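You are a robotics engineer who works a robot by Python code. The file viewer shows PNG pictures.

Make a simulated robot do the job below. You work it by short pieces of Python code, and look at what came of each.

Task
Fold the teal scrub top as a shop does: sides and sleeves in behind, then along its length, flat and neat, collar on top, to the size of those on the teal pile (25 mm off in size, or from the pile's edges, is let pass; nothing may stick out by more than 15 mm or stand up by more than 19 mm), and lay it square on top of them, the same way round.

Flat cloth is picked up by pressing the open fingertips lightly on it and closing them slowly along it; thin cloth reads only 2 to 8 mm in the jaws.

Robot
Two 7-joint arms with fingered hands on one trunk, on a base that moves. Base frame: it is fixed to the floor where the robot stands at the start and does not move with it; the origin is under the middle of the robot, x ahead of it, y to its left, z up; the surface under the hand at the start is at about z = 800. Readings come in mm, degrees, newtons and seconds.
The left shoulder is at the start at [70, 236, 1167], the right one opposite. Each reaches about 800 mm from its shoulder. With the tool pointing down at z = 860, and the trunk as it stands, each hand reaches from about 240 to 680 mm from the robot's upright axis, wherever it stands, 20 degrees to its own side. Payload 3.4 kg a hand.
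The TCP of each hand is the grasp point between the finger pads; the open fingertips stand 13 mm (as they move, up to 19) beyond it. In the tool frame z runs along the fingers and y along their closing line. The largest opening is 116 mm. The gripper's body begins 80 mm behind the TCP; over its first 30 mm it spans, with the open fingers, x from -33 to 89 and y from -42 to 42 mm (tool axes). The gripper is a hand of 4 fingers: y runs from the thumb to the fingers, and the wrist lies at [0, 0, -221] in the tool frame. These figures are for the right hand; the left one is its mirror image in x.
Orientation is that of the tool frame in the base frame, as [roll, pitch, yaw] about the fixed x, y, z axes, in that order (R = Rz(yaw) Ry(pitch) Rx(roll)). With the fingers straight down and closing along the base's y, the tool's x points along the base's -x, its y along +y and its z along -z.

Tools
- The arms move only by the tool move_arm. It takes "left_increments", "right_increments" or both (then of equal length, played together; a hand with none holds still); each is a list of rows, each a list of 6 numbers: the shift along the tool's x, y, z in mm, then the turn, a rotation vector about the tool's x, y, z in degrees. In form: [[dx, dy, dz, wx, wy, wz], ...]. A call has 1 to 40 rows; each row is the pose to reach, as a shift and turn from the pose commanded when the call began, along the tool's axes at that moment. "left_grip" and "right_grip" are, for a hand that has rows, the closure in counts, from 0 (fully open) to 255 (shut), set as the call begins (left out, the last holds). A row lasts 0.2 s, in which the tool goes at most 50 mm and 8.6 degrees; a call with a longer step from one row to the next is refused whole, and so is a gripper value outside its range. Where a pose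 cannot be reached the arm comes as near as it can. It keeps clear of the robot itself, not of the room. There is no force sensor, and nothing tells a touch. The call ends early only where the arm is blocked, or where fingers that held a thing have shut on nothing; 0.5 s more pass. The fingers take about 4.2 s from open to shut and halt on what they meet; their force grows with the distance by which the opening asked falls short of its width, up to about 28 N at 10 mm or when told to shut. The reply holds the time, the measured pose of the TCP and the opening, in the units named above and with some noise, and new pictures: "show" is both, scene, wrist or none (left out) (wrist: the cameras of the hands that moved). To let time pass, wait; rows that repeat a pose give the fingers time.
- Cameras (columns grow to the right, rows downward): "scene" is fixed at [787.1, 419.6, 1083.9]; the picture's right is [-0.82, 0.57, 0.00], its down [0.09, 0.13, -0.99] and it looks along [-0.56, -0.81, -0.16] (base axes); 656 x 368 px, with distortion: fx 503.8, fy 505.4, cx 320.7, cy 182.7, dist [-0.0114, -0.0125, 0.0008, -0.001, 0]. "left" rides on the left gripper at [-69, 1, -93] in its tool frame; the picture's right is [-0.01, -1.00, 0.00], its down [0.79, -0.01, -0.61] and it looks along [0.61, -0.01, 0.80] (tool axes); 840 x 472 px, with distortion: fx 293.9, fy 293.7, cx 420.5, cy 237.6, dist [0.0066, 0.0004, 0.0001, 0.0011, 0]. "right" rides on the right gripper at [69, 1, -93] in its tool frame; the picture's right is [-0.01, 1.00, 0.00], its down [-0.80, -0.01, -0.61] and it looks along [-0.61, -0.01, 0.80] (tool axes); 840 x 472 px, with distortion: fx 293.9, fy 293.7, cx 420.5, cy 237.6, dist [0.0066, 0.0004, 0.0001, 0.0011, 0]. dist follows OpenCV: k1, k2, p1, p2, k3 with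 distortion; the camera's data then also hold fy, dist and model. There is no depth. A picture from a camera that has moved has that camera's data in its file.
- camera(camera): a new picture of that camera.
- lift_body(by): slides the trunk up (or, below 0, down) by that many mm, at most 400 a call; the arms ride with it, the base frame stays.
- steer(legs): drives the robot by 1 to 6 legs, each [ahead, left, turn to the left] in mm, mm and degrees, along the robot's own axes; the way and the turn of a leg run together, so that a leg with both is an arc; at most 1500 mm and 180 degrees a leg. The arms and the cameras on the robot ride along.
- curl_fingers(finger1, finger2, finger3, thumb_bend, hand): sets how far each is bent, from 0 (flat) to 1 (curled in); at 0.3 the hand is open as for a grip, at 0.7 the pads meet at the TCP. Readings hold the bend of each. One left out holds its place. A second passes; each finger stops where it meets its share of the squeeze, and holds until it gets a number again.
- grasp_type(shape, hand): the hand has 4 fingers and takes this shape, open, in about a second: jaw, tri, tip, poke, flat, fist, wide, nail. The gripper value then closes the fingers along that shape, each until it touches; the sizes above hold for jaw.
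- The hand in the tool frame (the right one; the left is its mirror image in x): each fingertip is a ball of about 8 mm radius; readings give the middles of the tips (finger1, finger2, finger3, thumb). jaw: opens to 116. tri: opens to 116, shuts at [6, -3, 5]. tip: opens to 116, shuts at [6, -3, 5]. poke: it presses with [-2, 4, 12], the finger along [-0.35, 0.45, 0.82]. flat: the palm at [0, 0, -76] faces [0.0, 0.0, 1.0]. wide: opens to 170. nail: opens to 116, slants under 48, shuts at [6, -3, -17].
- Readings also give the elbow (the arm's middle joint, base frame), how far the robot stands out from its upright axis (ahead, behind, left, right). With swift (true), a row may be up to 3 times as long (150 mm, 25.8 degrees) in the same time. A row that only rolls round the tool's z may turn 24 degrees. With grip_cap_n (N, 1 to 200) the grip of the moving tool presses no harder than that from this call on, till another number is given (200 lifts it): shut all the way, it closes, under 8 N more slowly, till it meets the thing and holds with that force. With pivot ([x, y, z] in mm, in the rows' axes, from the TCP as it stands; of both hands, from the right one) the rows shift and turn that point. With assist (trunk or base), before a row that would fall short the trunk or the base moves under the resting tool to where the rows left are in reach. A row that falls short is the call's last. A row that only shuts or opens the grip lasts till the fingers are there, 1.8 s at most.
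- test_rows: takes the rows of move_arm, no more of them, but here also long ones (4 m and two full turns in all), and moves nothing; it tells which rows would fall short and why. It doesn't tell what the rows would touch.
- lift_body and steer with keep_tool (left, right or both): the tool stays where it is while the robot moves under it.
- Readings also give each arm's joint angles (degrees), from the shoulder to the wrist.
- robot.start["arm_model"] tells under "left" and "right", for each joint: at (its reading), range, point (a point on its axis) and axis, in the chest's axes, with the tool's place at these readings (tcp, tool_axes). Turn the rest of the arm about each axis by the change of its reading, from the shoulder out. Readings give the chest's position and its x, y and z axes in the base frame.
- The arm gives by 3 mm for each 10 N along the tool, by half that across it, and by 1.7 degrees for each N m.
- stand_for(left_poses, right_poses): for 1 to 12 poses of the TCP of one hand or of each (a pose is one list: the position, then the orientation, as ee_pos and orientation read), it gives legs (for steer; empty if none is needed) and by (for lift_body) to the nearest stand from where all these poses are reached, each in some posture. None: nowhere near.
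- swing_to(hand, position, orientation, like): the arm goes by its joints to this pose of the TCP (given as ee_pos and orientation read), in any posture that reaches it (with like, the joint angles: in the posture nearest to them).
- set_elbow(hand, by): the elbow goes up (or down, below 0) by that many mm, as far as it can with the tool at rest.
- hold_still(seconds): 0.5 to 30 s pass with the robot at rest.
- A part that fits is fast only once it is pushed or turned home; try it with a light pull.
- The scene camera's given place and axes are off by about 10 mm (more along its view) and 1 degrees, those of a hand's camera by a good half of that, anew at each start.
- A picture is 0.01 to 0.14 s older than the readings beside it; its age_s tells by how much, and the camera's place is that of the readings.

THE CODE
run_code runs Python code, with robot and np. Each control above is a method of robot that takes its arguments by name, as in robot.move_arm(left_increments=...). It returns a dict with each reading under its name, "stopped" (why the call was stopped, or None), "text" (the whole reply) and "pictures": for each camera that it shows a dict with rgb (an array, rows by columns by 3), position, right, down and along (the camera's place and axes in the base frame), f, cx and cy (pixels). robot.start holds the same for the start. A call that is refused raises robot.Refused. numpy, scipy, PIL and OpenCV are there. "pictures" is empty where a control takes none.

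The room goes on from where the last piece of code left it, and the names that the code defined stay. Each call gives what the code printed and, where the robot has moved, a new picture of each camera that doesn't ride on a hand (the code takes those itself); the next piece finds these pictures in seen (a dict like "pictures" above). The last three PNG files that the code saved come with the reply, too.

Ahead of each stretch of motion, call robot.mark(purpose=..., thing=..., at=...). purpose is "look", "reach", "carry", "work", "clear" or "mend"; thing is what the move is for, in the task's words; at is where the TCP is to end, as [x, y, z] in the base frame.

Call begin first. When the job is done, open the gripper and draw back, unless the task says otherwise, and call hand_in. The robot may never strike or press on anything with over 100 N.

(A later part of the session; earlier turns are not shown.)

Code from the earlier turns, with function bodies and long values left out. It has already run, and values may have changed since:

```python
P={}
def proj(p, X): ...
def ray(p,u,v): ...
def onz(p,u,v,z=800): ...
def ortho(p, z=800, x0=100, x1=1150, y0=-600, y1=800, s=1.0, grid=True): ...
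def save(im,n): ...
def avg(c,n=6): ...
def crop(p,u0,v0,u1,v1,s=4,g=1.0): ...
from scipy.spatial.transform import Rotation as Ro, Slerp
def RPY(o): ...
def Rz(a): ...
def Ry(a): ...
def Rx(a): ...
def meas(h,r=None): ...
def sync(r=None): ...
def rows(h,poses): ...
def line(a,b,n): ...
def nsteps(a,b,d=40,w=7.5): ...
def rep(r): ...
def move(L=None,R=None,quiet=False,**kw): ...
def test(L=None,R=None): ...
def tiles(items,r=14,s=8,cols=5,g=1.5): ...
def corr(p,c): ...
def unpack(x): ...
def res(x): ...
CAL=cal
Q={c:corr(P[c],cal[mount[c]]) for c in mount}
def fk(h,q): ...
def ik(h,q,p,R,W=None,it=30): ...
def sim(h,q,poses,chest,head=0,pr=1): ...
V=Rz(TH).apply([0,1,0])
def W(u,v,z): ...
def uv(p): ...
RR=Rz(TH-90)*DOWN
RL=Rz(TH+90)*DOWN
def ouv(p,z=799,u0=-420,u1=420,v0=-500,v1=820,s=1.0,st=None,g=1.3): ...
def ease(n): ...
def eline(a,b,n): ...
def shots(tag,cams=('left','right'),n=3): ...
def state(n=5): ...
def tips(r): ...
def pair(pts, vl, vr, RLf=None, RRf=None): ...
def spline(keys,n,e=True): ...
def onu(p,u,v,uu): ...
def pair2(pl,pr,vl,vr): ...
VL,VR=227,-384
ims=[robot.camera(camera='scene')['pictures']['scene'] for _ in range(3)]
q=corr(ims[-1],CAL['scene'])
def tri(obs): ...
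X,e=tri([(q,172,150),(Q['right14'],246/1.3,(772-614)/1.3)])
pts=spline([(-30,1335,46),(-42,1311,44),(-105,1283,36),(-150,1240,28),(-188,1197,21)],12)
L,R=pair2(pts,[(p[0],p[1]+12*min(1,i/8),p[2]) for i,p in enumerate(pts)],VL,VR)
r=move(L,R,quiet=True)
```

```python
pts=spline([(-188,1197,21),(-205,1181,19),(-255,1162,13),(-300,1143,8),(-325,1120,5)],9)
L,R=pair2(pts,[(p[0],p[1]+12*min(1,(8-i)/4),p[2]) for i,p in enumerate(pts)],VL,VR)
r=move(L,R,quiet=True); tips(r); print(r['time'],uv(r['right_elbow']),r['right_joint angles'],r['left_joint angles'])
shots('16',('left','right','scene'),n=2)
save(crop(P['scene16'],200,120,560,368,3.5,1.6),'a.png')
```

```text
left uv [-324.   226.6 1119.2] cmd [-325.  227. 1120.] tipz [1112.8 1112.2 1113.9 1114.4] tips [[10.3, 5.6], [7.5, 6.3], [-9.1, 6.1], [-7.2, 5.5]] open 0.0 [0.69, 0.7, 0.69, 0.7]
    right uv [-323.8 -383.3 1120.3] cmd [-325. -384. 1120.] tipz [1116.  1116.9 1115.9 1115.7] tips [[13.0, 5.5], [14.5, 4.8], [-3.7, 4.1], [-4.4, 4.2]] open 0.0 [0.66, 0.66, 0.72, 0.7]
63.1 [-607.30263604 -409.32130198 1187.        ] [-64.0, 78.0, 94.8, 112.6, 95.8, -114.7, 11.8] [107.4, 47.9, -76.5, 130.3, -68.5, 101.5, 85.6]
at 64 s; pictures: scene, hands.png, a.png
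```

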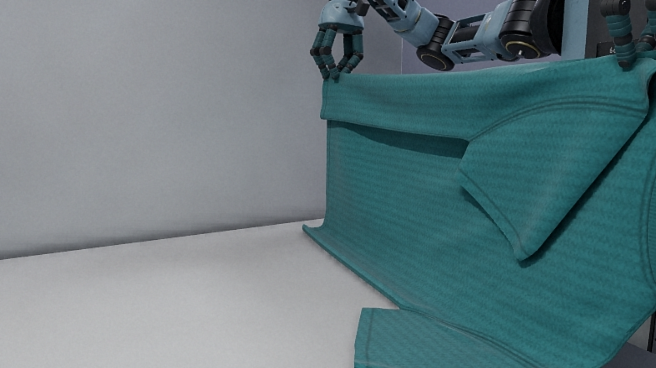

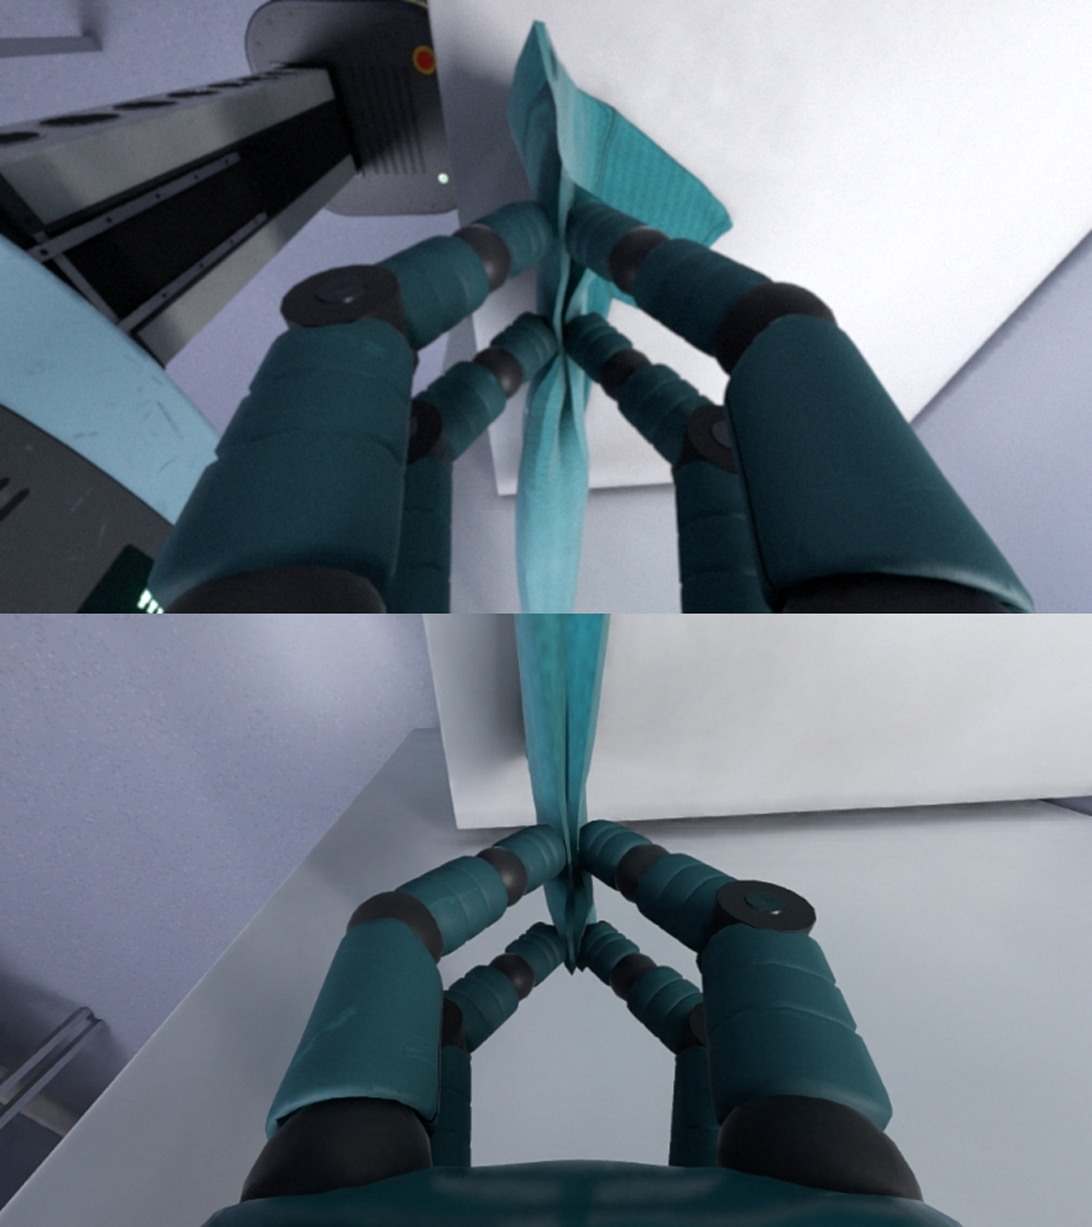

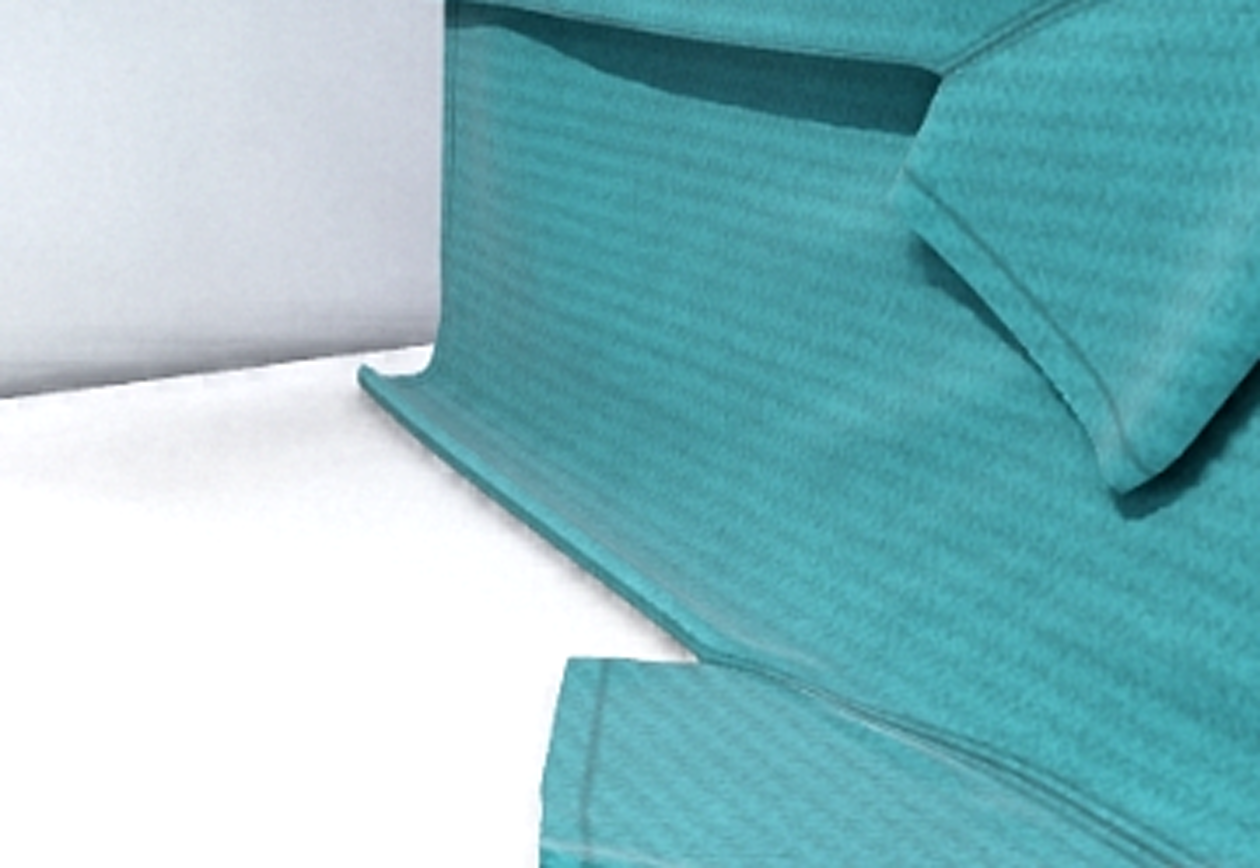

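```python
for n,c,u,v,z in [('lip corner','scene16',303,226,812),('armpit','scene16',400,308.5,803),('B','scene16',362,308,803),('tip','left16',563,173,803)]:
    print(n,uv(onz(Q[c],u,v,z)).round())
pts=spline([(-325,1120,5),(-352,1092,2),(-362,1072,0),(-350,1054,-2),(-326,1037,-4)],7)
L,R=pair2(pts,pts,VL,VR)
print(test(L,R)['text'][:200])
r=move(L,R,quiet=True); tips(r); print(r['time'],uv(r['right_elbow']),r['right_joint angles'],r['left_joint angles'])
shots('17',('left','right','scene'),n=2)
save(crop(P['scene17'],280,120,656,368,3.5,1.6),'a.png')
```

```text
lip corner [-252. -398.  812.]
armpit [-208.    7.  803.]
B [-165.  -17.  803.]
tip [-86. 100. 803.]
every row is in reach
left fingertips at the last pose, as now bent (base frame): [[252.0, 228.0, 1031.0], [248.0, 190.0, 1031.0], [265.0, 187.0, 1030.0], [269.0, 225.0, 1031.0]]
right fingertips at t
    left uv [-324.7  227.2 1035.7] cmd [-326.  227. 1037.] tipz [1030.8 1029.9 1029.  1029.7] tips [[10.3, 5.6], [7.5, 6.3], [-9.1, 6.1], [-7.2, 5.5]] open 0.0 [0.68, 0.7, 0.69, 0.7]
    right uv [-325.4 -383.3 1036.7] cmd [-326. -384. 1037.] tipz [1030.3 1031.8 1032.9 1032.1] tips [[13.0, 5.5], [13.6, 4.0], [-4.5, 4.2], [-5.4, 5.0]] open 0.0 [0.66, 0.66, 0.72, 0.7]
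66.0 [-602.36229787 -408.55119887 1170.        ] [-54.1, 77.2, 70.3, 112.6, 89.6, -111.1, 11.4] [96.9, 48.9, -84.5, 130.3, -75.6, 95.7, 82.3]
at 67 s; pictures: scene, hands.png, a.png
```

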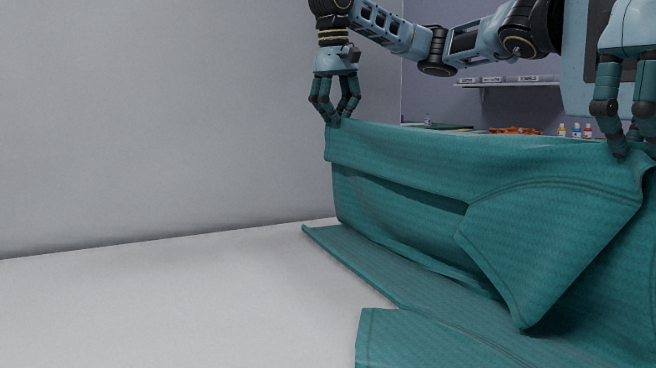

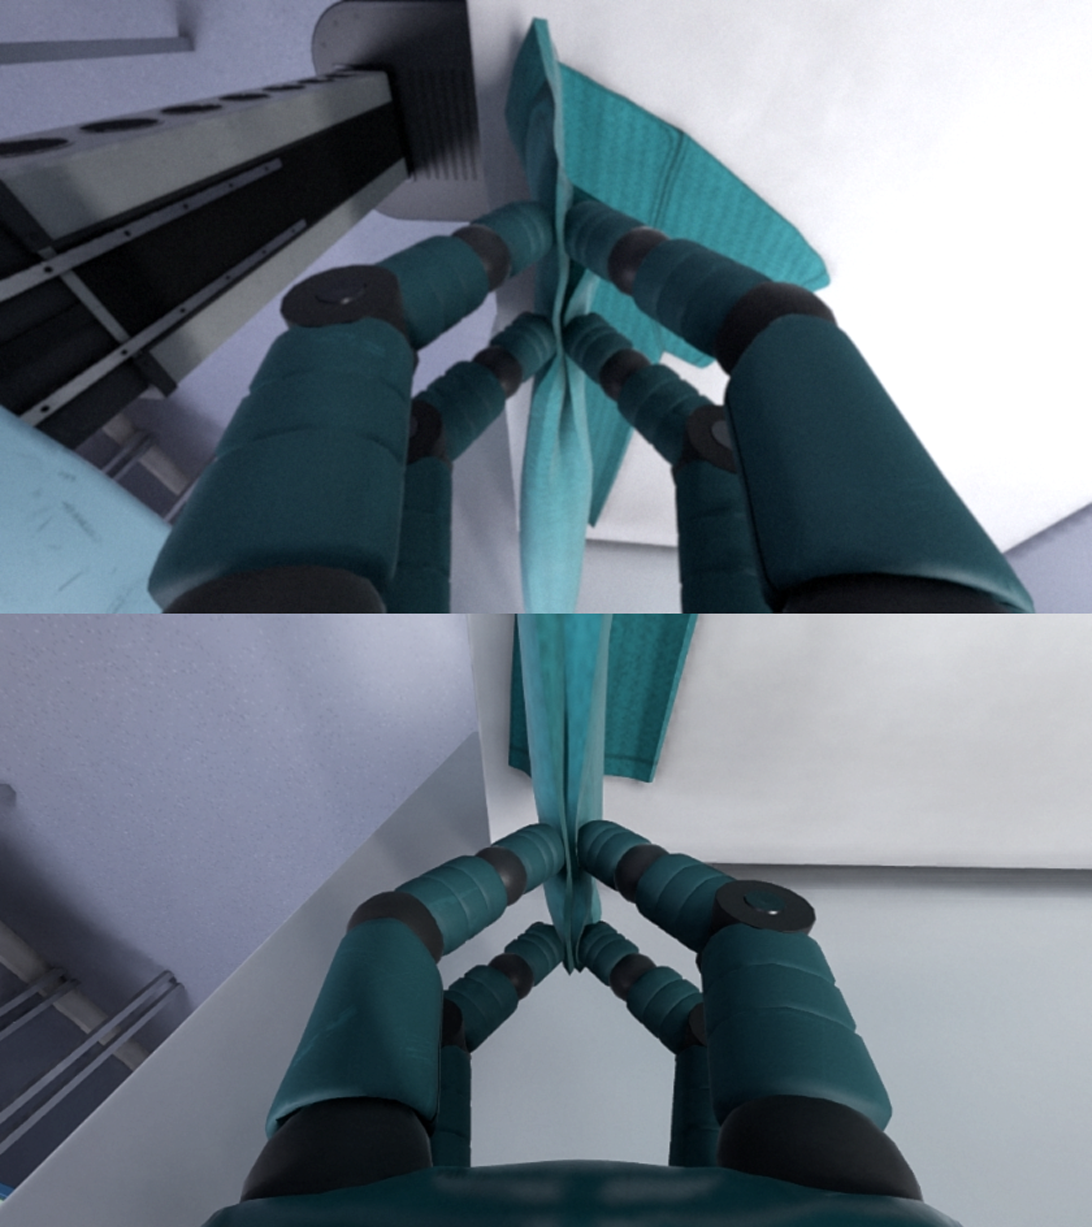

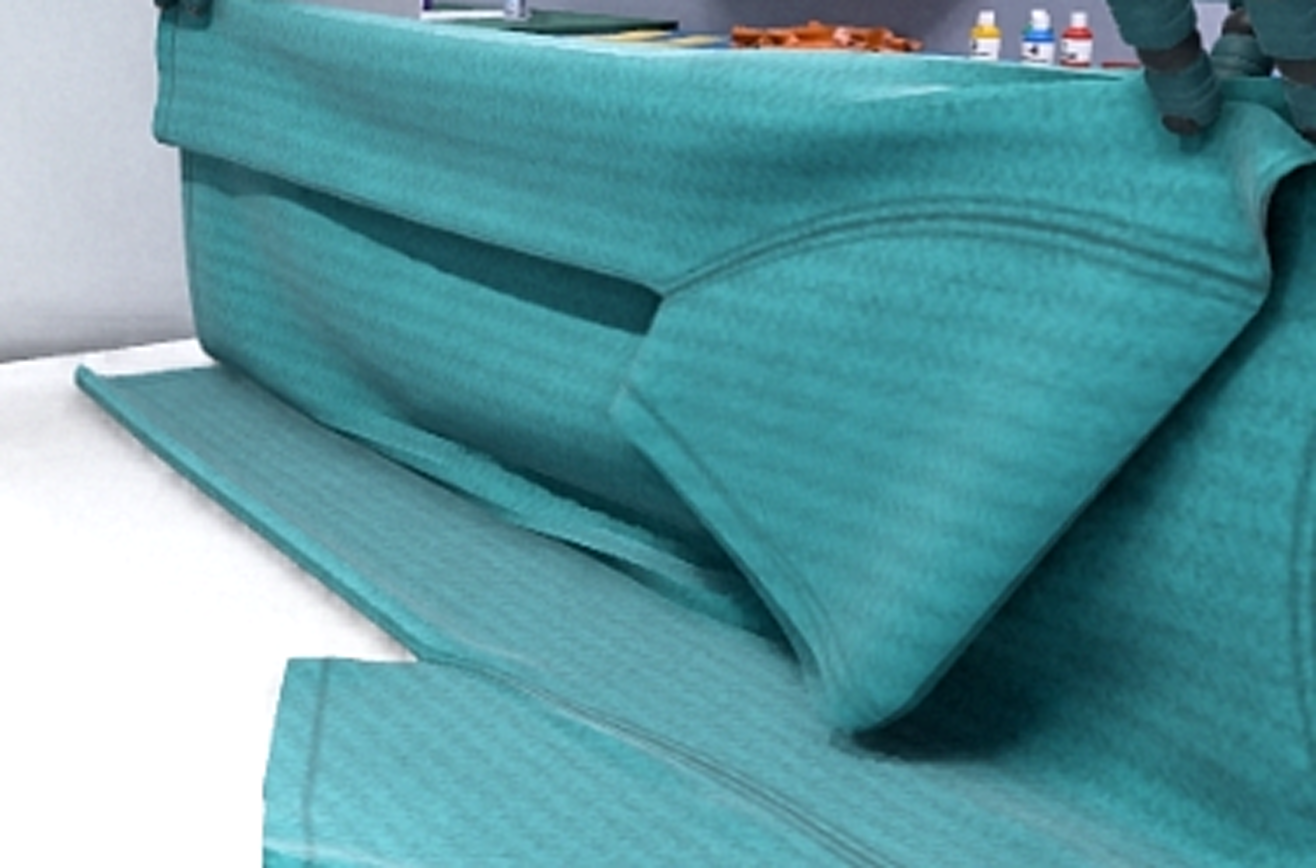

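```python
for n,c,u,v,z in [('lip corner','right17',652/1.3,(782-614)/1.3,812),('lip','right17',697/1.3,0,812),('fold hem','right17',509/1.3,(766-614)/1.3,812),('lip l','left17',594/1.3,526/1.3,812),('armpit','left17',662/1.3,351/1.3,803),('B','left17',702/1.3,368/1.3,803),('tip','left17',830/1.3,280/1.3,803),('D','left17',683/1.3,130/1.3,803),('sh edge','left17',562/1.3,63/1.3,803)]:
    print(n,uv(onz(Q[c],u,v,z)).round())
save(np.hstack([ouv(Q['left17'],804,-420,0,-450,320,1.3),ouv(Q['right17'],808,-420,0,-470,-270,1.3)]),'a.png')
```

```text
lip corner [-258. -414.  812.]
lip [-246. -308.  812.]
fold hem [-374. -402.  812.]
lip l [-263. -409.  812.]
armpit [-220.    1.  803.]
B [-171.  -21.  803.]
tip [-86. 101. 803.]
D [-246.  226.  803.]
sh edge [-338.  268.  803.]
at 67 s; pictures: a.png
```

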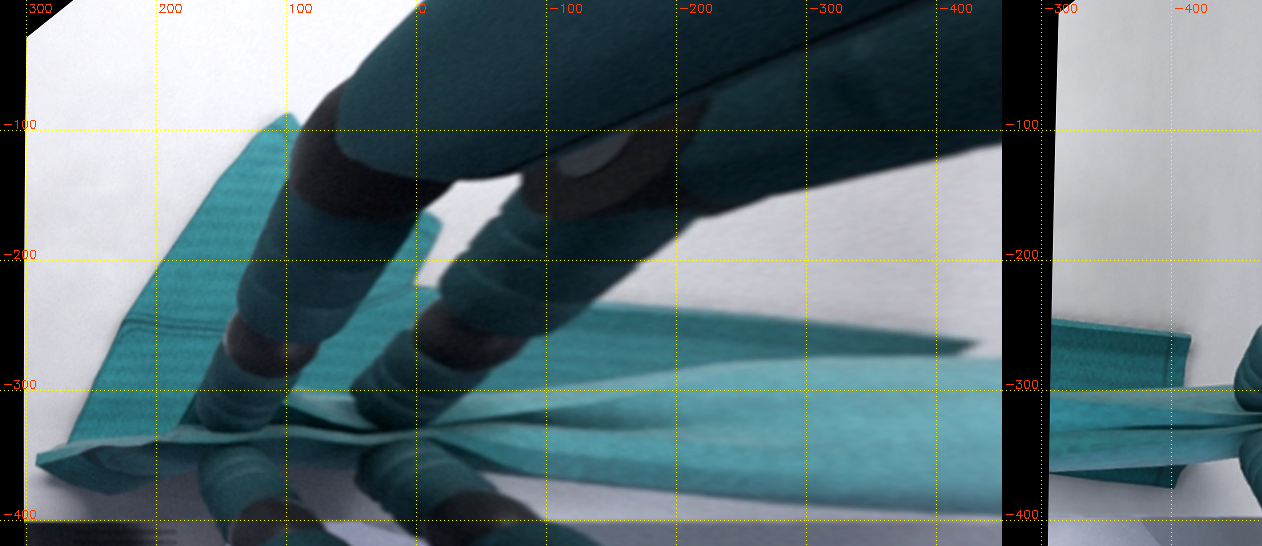

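```python
robot.mark(purpose="work",thing="teal scrub top: lay the far side and sleeve in behind",at=W(-60,225,826).tolist())
def pair3(pl,pr,vl=227,vr=-384,extra=0):
    L=[];R=[]
    for a,b in zip(pl,pr):
        d0=vl-vr; ex=d0-np.sqrt(d0**2-(a[0]-b[0])**2-(a[1]-b[1])**2)
        yaw=Rz(-np.degrees(np.arcsin((a[0]-b[0])/d0)))
        # the strip runs square to the skewed near flap
        sh=-0.06*max(0,(a[0]+b[0])/2+325)
        L.append((W(a[0],vl-ex/2+sh,a[1]),yaw*Ro.from_rotvec(-V*np.radians(a[2]))*RL)); R.append((W(b[0],vr+ex/2+sh,b[1]),yaw*Ro.from_rotvec(-V*np.radians(b[2]))*RR))
    return L,R
pl=spline([(-326,1037,-4),(-290,1038,-6),(-245,1030,-8)],6); pr=spline([(-326,1037,-4),(-305,1039,-6),(-282,1032,-8)],6)
L,R=pair3(pl,pr)
r=move(L,R,quiet=True); tips(r); print(r['time'],uv(r['right_elbow']),r['right_joint angles'],r['left_joint angles'])
shots('18',('left','right','scene'),n=2)
save(crop(P['scene18'],260,110,656,368,3.3,1.6),'a.png')
save(np.hstack([ouv(Q['left18'],804,-420,0,-450,320,1.3),ouv(Q['right18'],810,-420,0,-470,-270,1.3)]),'b.png')
```

```text
left uv [-244.1  223.  1029.6] cmd [-245.   222.7 1030. ] tipz [1025.5 1024.4 1022.3 1023.1] tips [[10.3, 5.6], [7.5, 6.3], [-9.1, 6.1], [-7.2, 5.5]] open 0.0 [0.68, 0.7, 0.69, 0.7]
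    right uv [-281.2 -386.1 1032.1] cmd [-282.  -387.1 1032. ] tipz [1024.6 1026.3 1028.4 1027.7] tips [[11.8, 5.9], [13.6, 4.0], [-2.9, 4.2], [-4.4, 5.0]] open 0.0 [0.67, 0.66, 0.72, 0.7]
68.6 [-553.54886588 -410.05081769 1201.        ] [-55.4, 89.6, 65.2, 100.2, 93.2, -107.0, 13.7] [94.5, 40.6, -85.9, 108.3, -77.2, 98.8, 65.5]
at 69 s; pictures: scene, hands.png, a.png, b.png
```

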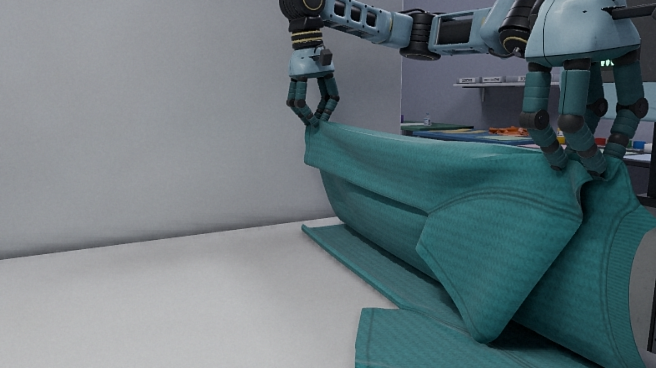

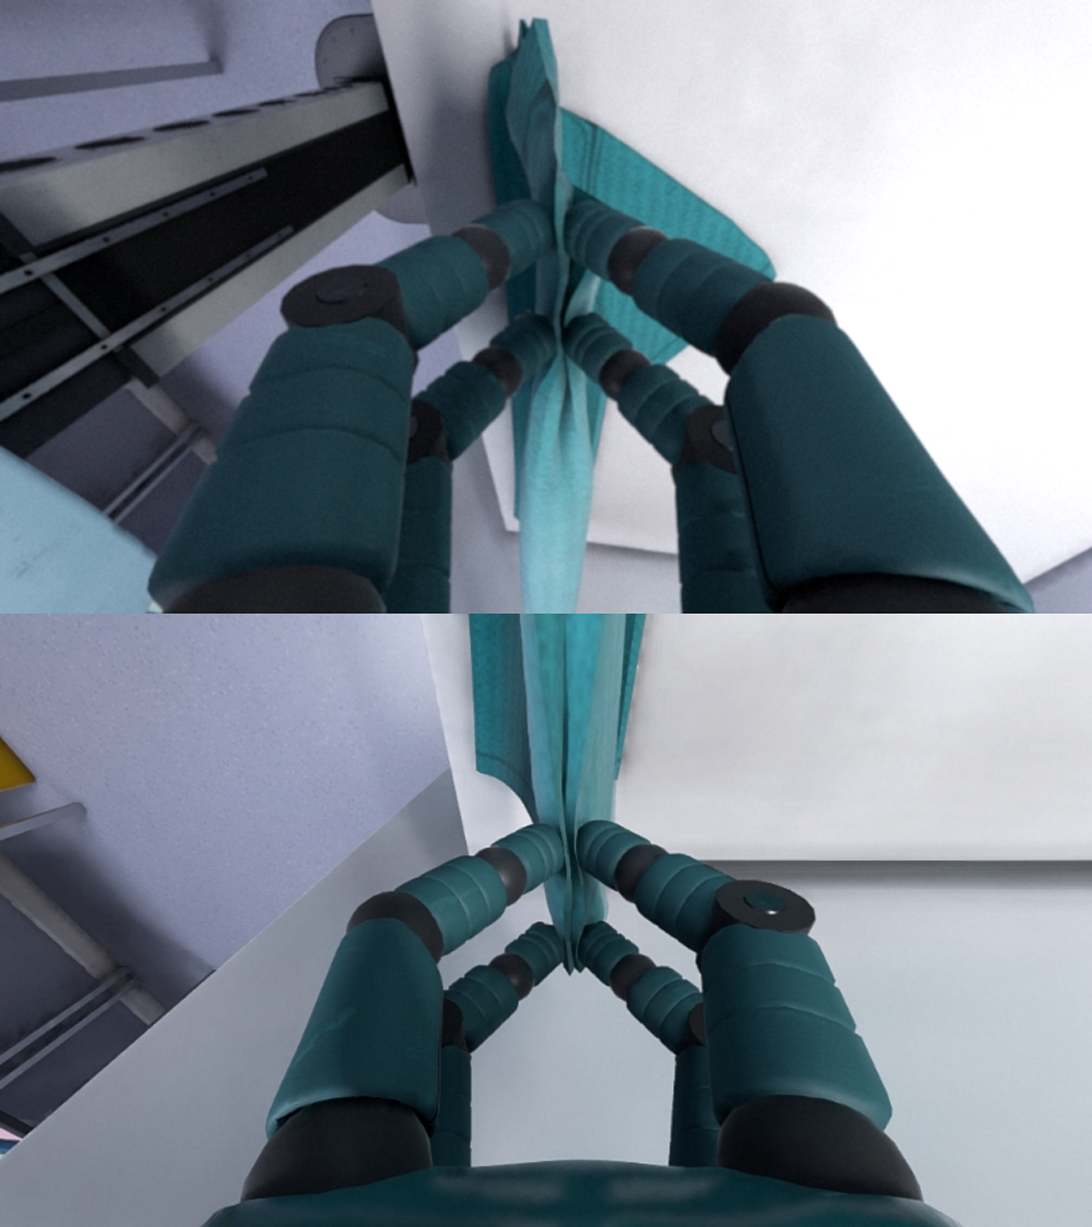

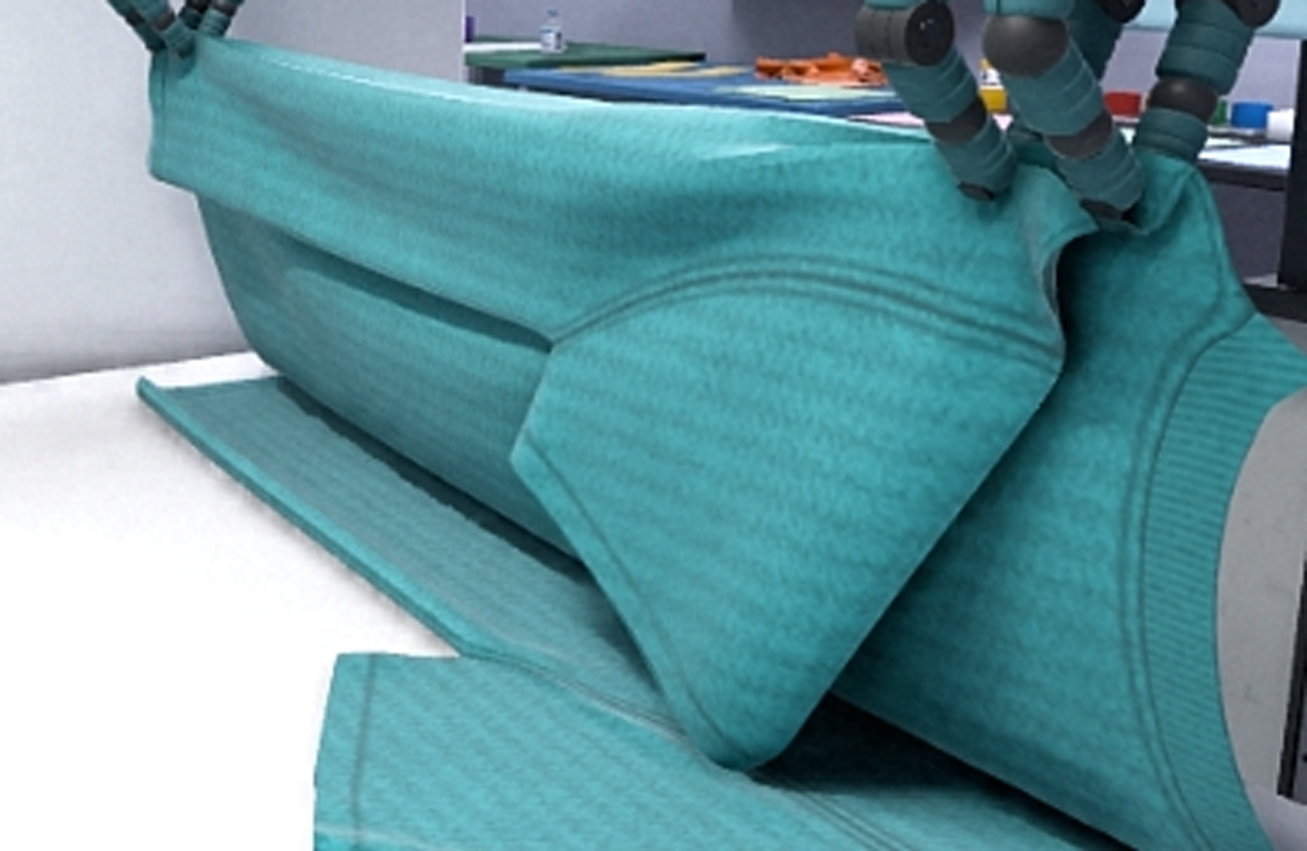

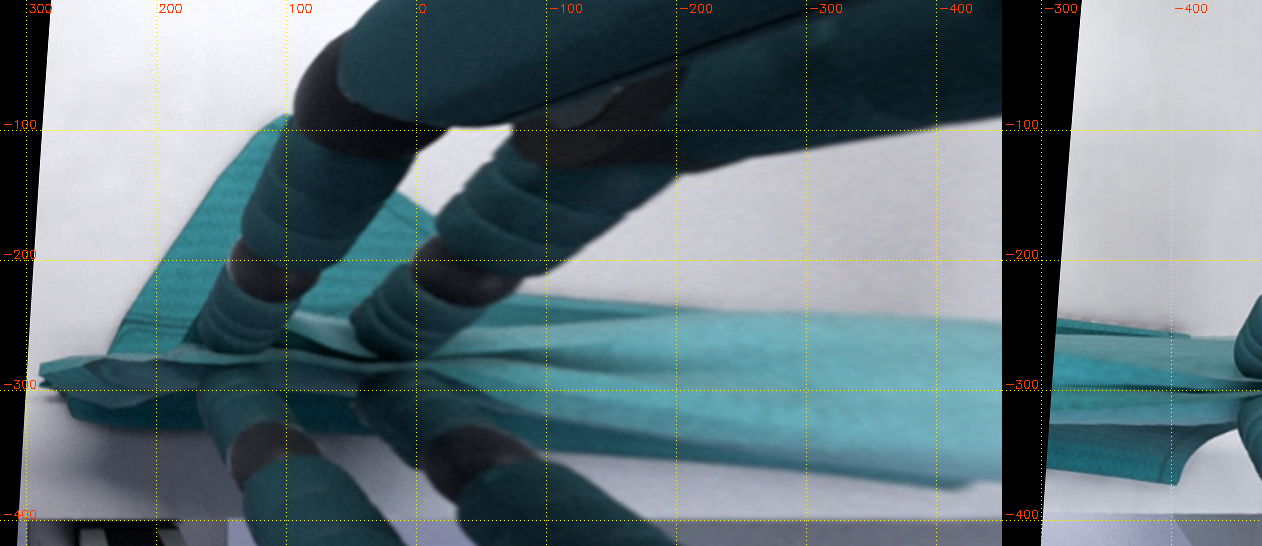

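```python
pl=spline([(-245,1030,-8),(-190,972,-10),(-140,915,-12)],9); pr=spline([(-282,1032,-8),(-230,980,-10),(-185,928,-12)],9)
L,R=pair3(pl,pr)
print(test(L,R)['text'][:300])
r=move(L,R,quiet=True); tips(r); print(r['time'],uv(r['right_elbow']),r['right_joint angles'],r['left_joint angles'])
shots('19',('left','right','scene'),n=2)
save(crop(P['scene19'],220,160,600,368,3.5,1.6),'a.png')
save(np.hstack([ouv(Q['left19'],808,-420,0,-450,320,1.3),ouv(Q['right19'],810,-420,0,-470,-270,1.3)]),'b.png')
```

```text
every row is in reach
left fingertips at the last pose, as now bent (base frame): [[435.0, 189.0, 911.0], [428.0, 151.0, 910.0], [444.0, 148.0, 907.0], [451.0, 185.0, 908.0]]
right fingertips at the last pose, as now bent (base frame): [[318.0, -410.0, 920.0], [311.0, -448.0, 921.0], [295.0, -444.0,
    left uv [-139.   215.9  914.5] cmd [-140.   216.4  915. ] tipz [911.1 909.9 907.5 907.6] tips [[10.3, 5.6], [7.5, 6.3], [-7.6, 5.6], [-7.2, 5.5]] open 0.0 [0.68, 0.7, 0.69, 0.7]
    right uv [-183.8 -392.   927.9] cmd [-185.  -392.9  928. ] tipz [919.7 921.2 924.3 923.9] tips [[11.8, 5.9], [13.6, 4.0], [-2.9, 4.2], [-4.4, 5.0]] open 0.0 [0.67, 0.66, 0.72, 0.7]
72.2 [-422.7402749  -353.22553698 1258.        ] [-60.3, 124.7, 29.1, 67.7, 121.6, -77.3, 0.8] [84.1, 23.4, -92.7, 71.0, -85.3, 92.0, 43.1]
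at 73 s; pictures: scene, hands.png, a.png, b.png
```

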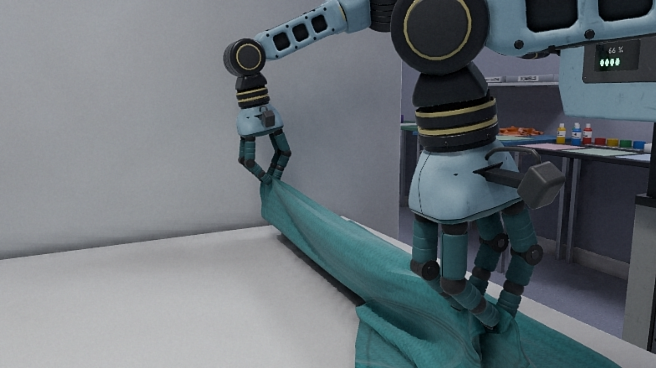

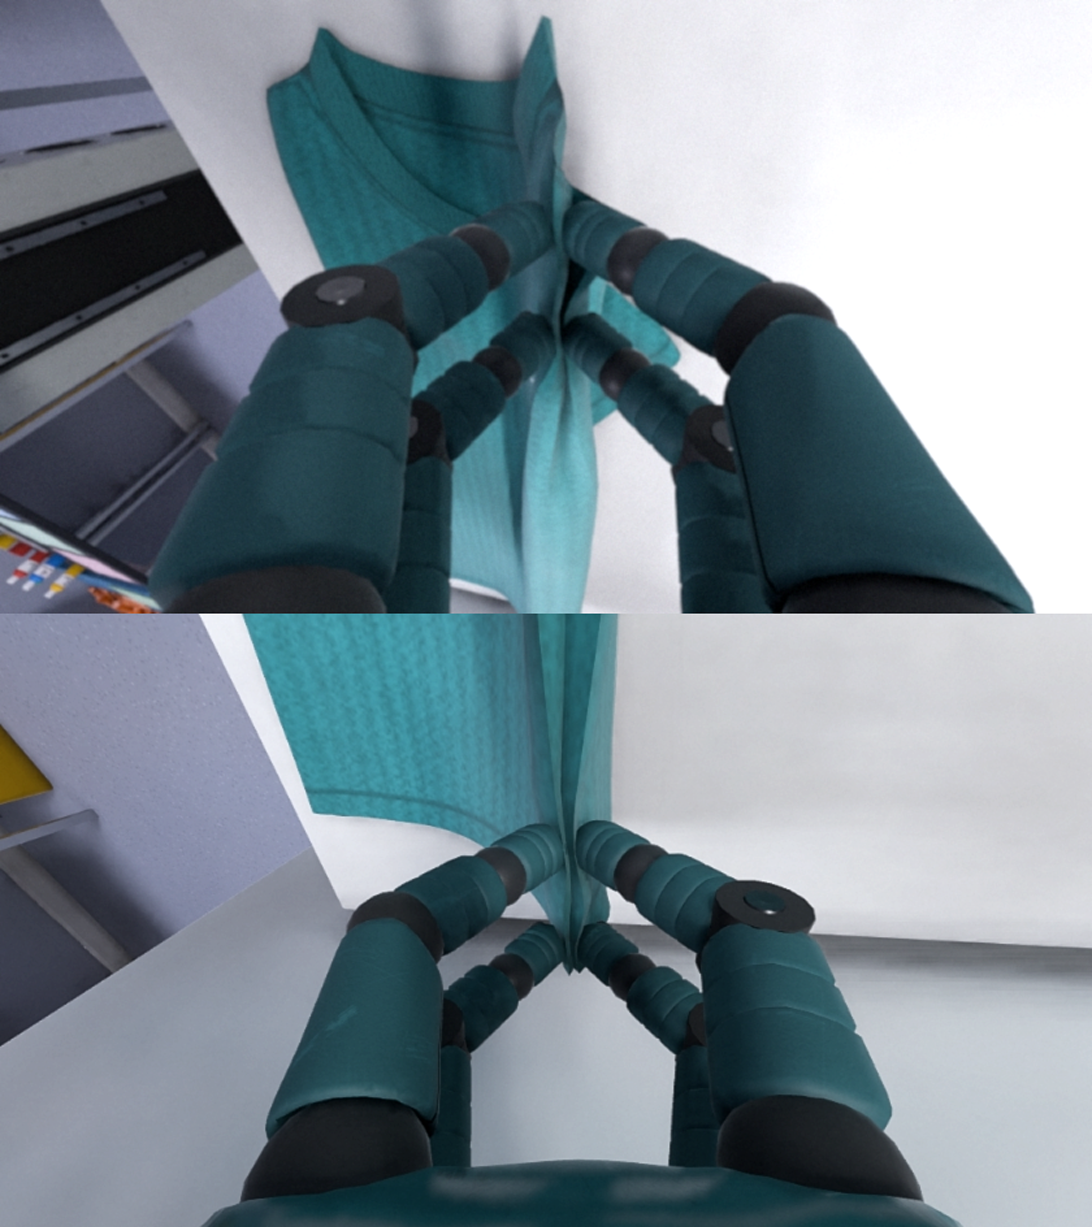

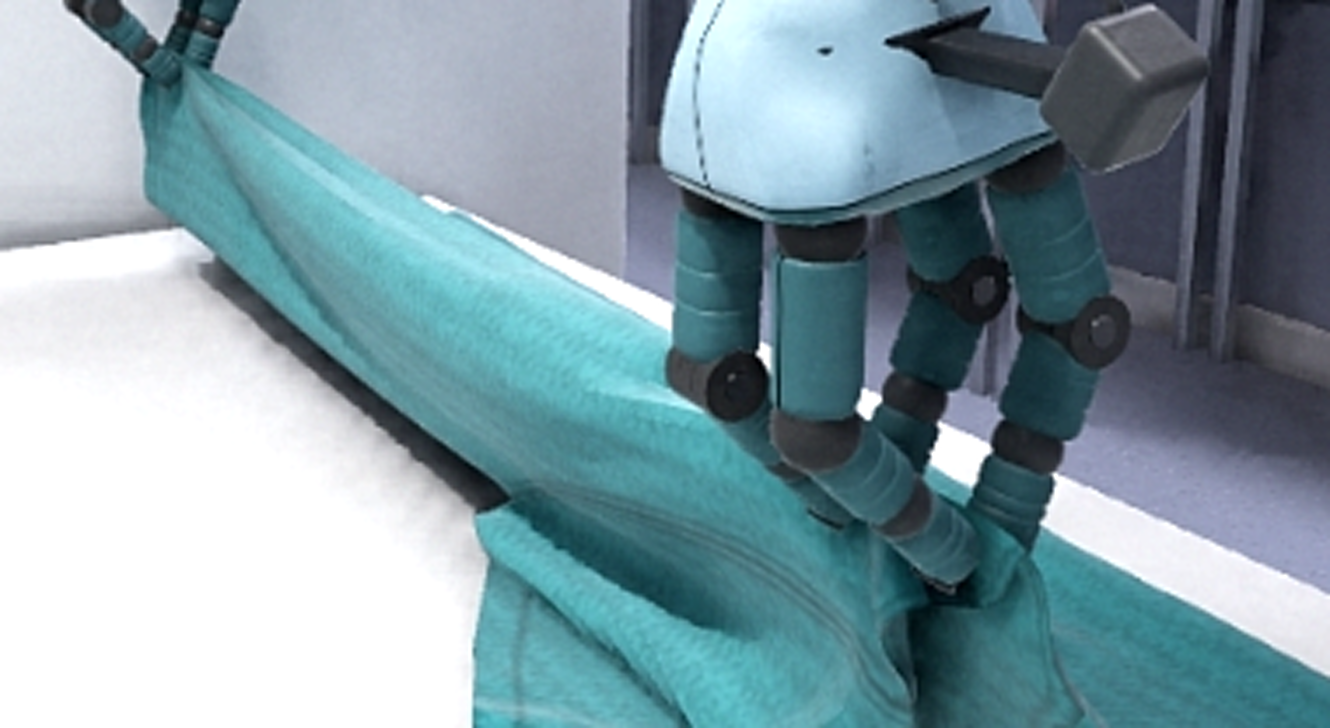

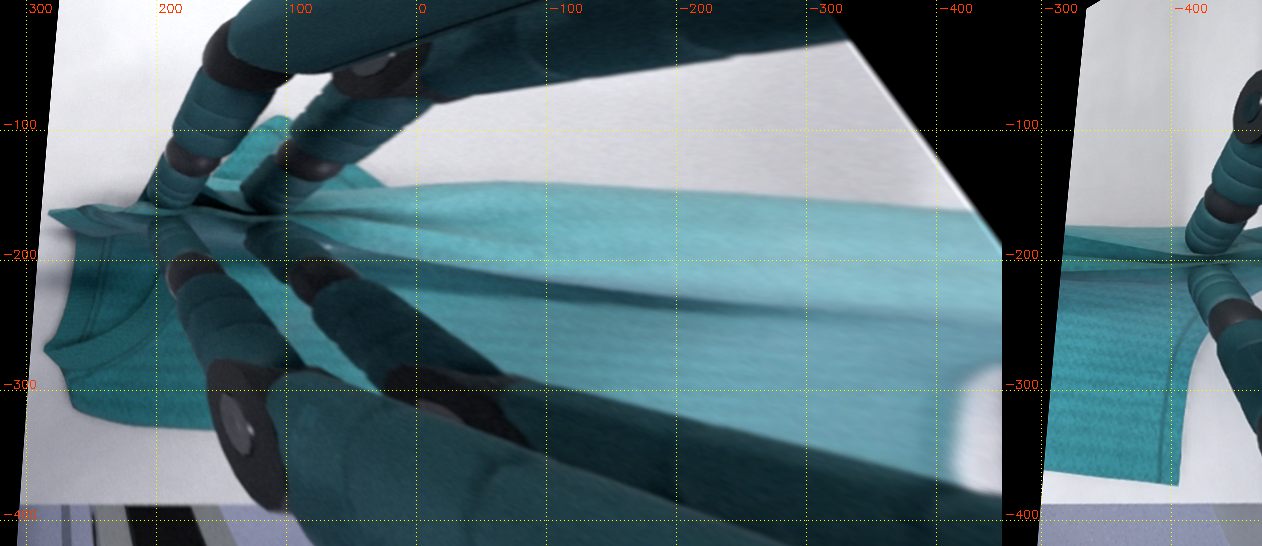

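```python
print('tip17',uv(onz(Q['scene17'],523,330,808)).round(),'tip18',uv(onz(Q['scene18'],484,343,808)).round())
robot.mark(purpose="mend",thing="teal scrub top: take the pleat out of the far sleeve",at=W(-322,227,1045).tolist())
pl=spline([(-140,915,-12),(-200,985,-10),(-258,1048,-8),(-295,1054,-8),(-326,1048,-8)],13); pr=spline([(-185,928,-12),(-238,990,-10),(-285,1044,-8),(-300,1049,-8),(-312,1046,-8)],13)
L,R=pair3(pl,pr)
print(test(L,R)['text'][:30])
r=move(L,R,quiet=True); tips(r); print(r['time'],uv(r['right_elbow']),r['right_joint angles'],r['left_joint angles'])
shots('20',('left','right','scene'),n=2)
save(crop(P['scene20'],270,100,656,368,3.4,1.6),'a.png')
```

```text
tip17 [-294.  131.  808.] tip18 [-231.  133.  808.]
every row is in reach
left fin
    left uv [-325.1  225.9 1047.6] cmd [-326.   226.6 1048. ] tipz [1043.4 1042.5 1040.1 1041.1] tips [[10.3, 5.6], [7.5, 6.3], [-9.0, 6.4], [-7.2, 5.5]] open 0.0 [0.68, 0.7, 0.69, 0.7]
    right uv [-311.3 -383.6 1045.8] cmd [-312.  -384.3 1046. ] tipz [1038.3 1039.9 1042.  1041.5] tips [[11.8, 5.9], [13.6, 4.0], [-2.9, 4.2], [-4.4, 5.0]] open 0.0 [0.67, 0.66, 0.72, 0.7]
75.9 [-572.78421278 -410.01300662 1176.        ] [-34.2, 82.7, 50.8, 106.5, 90.2, -115.2, 10.5] [95.7, 47.7, -81.6, 126.5, -71.3, 98.7, 82.1]
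at 77 s; pictures: scene, hands.png, a.png
```

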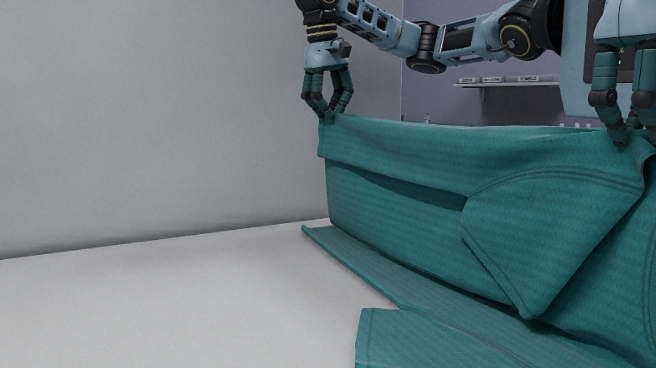

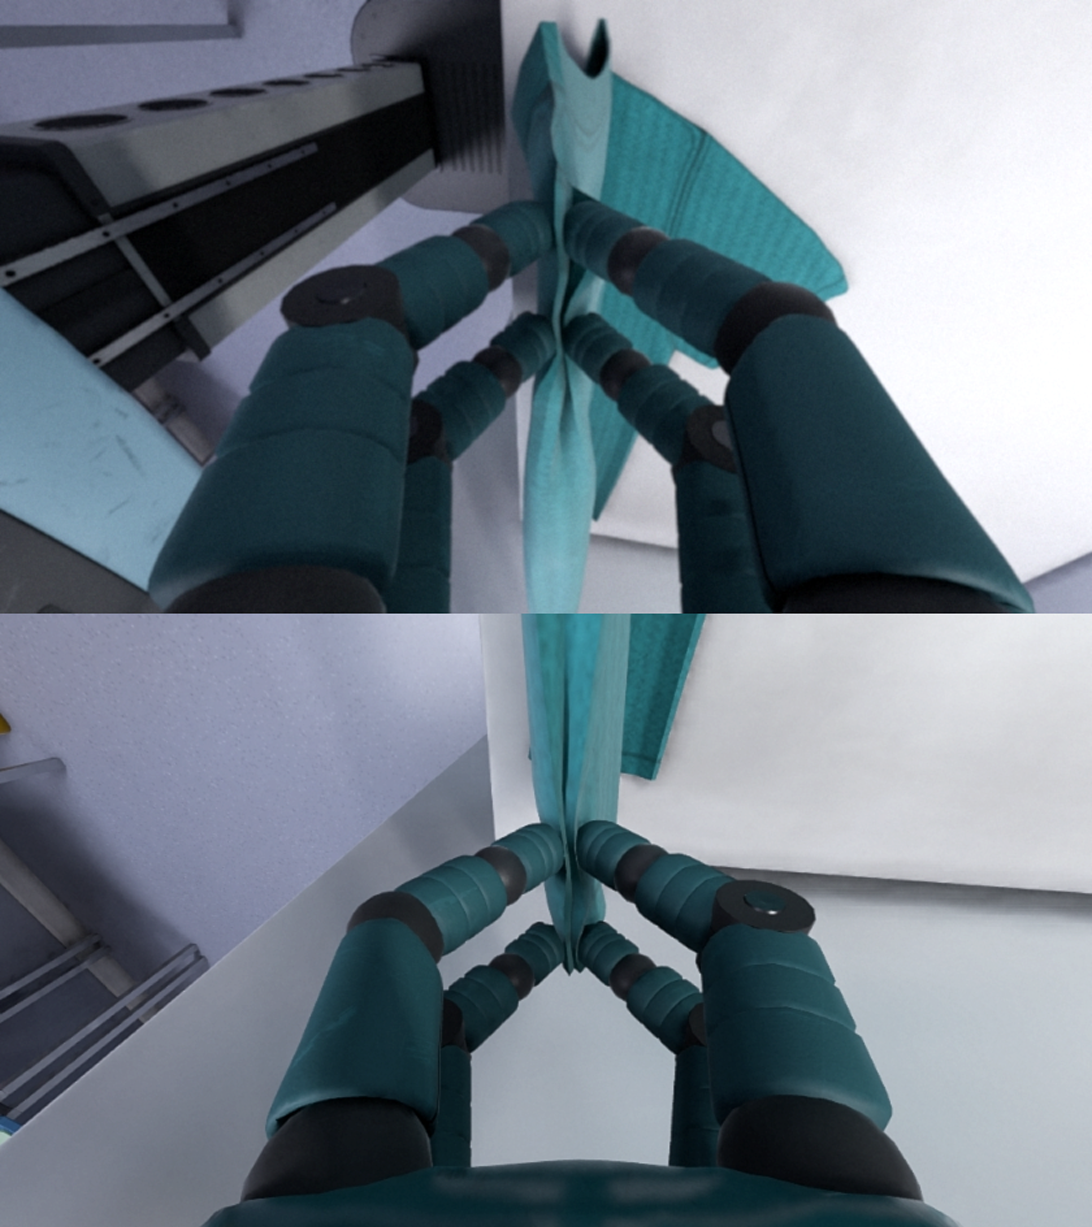

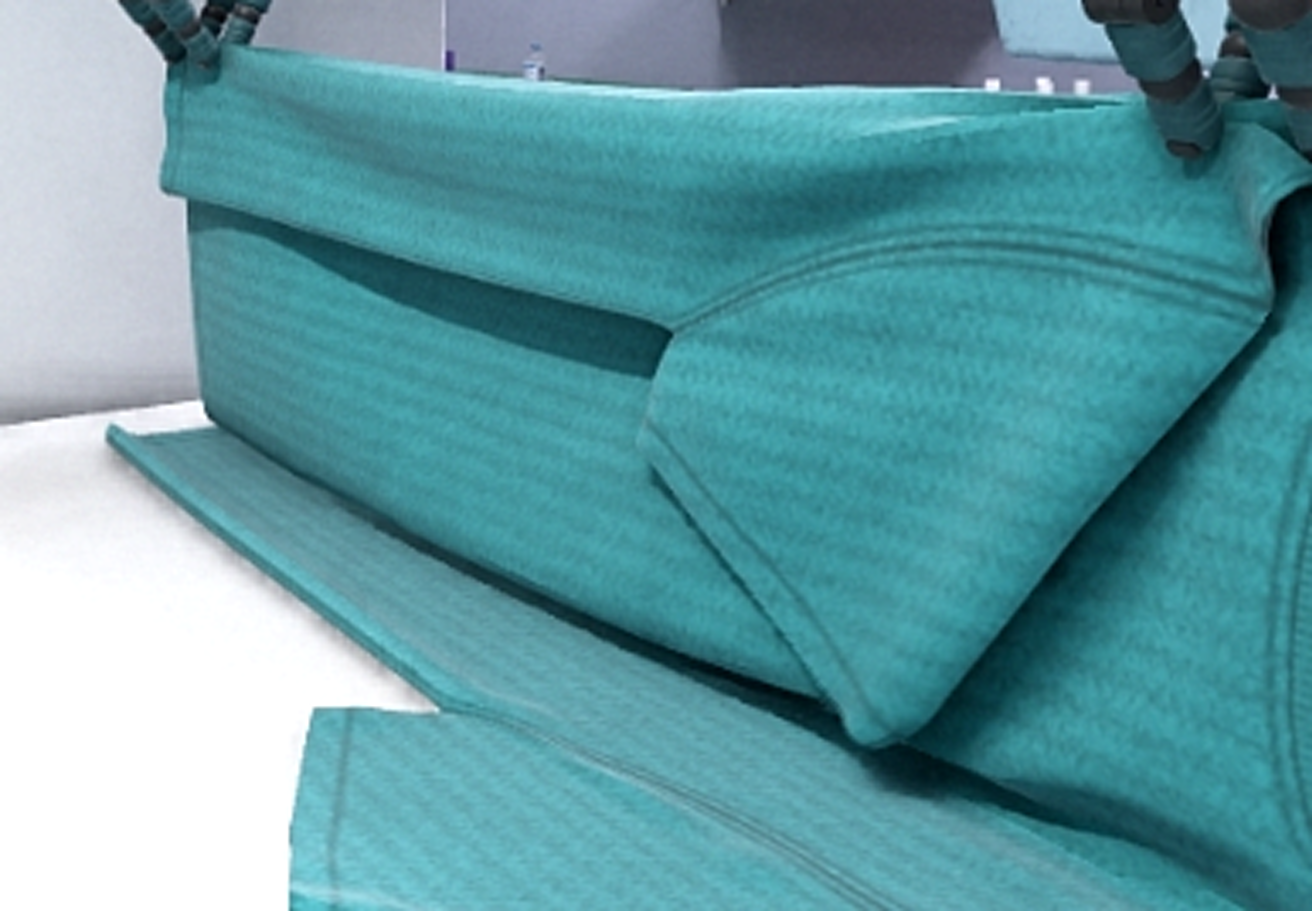

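```python
robot.mark(purpose="work",thing="teal scrub top: lay the far side and sleeve in behind",at=W(-30,212,826).tolist())
pl=spline([(-326,1048,-8),(-320,1033,-8),(-287,1000,-8),(-243,968,-9),(-190,940,-10),(-146,917,-10)],13)
pr=spline([(-312,1046,-8),(-305,1034,-8),(-278,1004,-8),(-243,974,-9),(-210,948,-10),(-184,930,-10)],13)
L,R=pair3(pl,pr)
r=move(L,R,quiet=True); tips(r); print(r['time'],uv(r['right_elbow']),r['right_joint angles'],r['left_joint angles'])
shots('21',('left','right','scene'),n=2)
save(crop(P['scene21'],220,160,600,368,3.5,1.6),'a.png')
save(np.hstack([ouv(Q['left21'],808,-420,0,-450,320,1.3),ouv(Q['right21'],810,-420,0,-470,-270,1.3)]),'b.png')
```

```text
left uv [-144.7  216.7  916.3] cmd [-146.   216.7  917. ] tipz [912.6 911.4 908.9 909.6] tips [[10.3, 5.6], [7.5, 6.3], [-7.7, 6.2], [-7.2, 5.5]] open 0.0 [0.68, 0.7, 0.69, 0.7]
    right uv [-182.2 -391.7  929.7] cmd [-184.  -392.9  930. ] tipz [921.9 923.3 926.  925.6] tips [[11.8, 5.9], [13.6, 4.0], [-2.9, 4.2], [-4.4, 5.0]] open 0.0 [0.67, 0.66, 0.72, 0.7]
79.8 [-431.01680111 -358.56399312 1258.        ] [-59.1, 122.7, 30.3, 70.1, 119.0, -76.3, 1.1] [84.1, 26.1, -92.3, 76.2, -86.7, 90.7, 46.8]
at 80 s; pictures: scene, hands.png, a.png, b.png
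```

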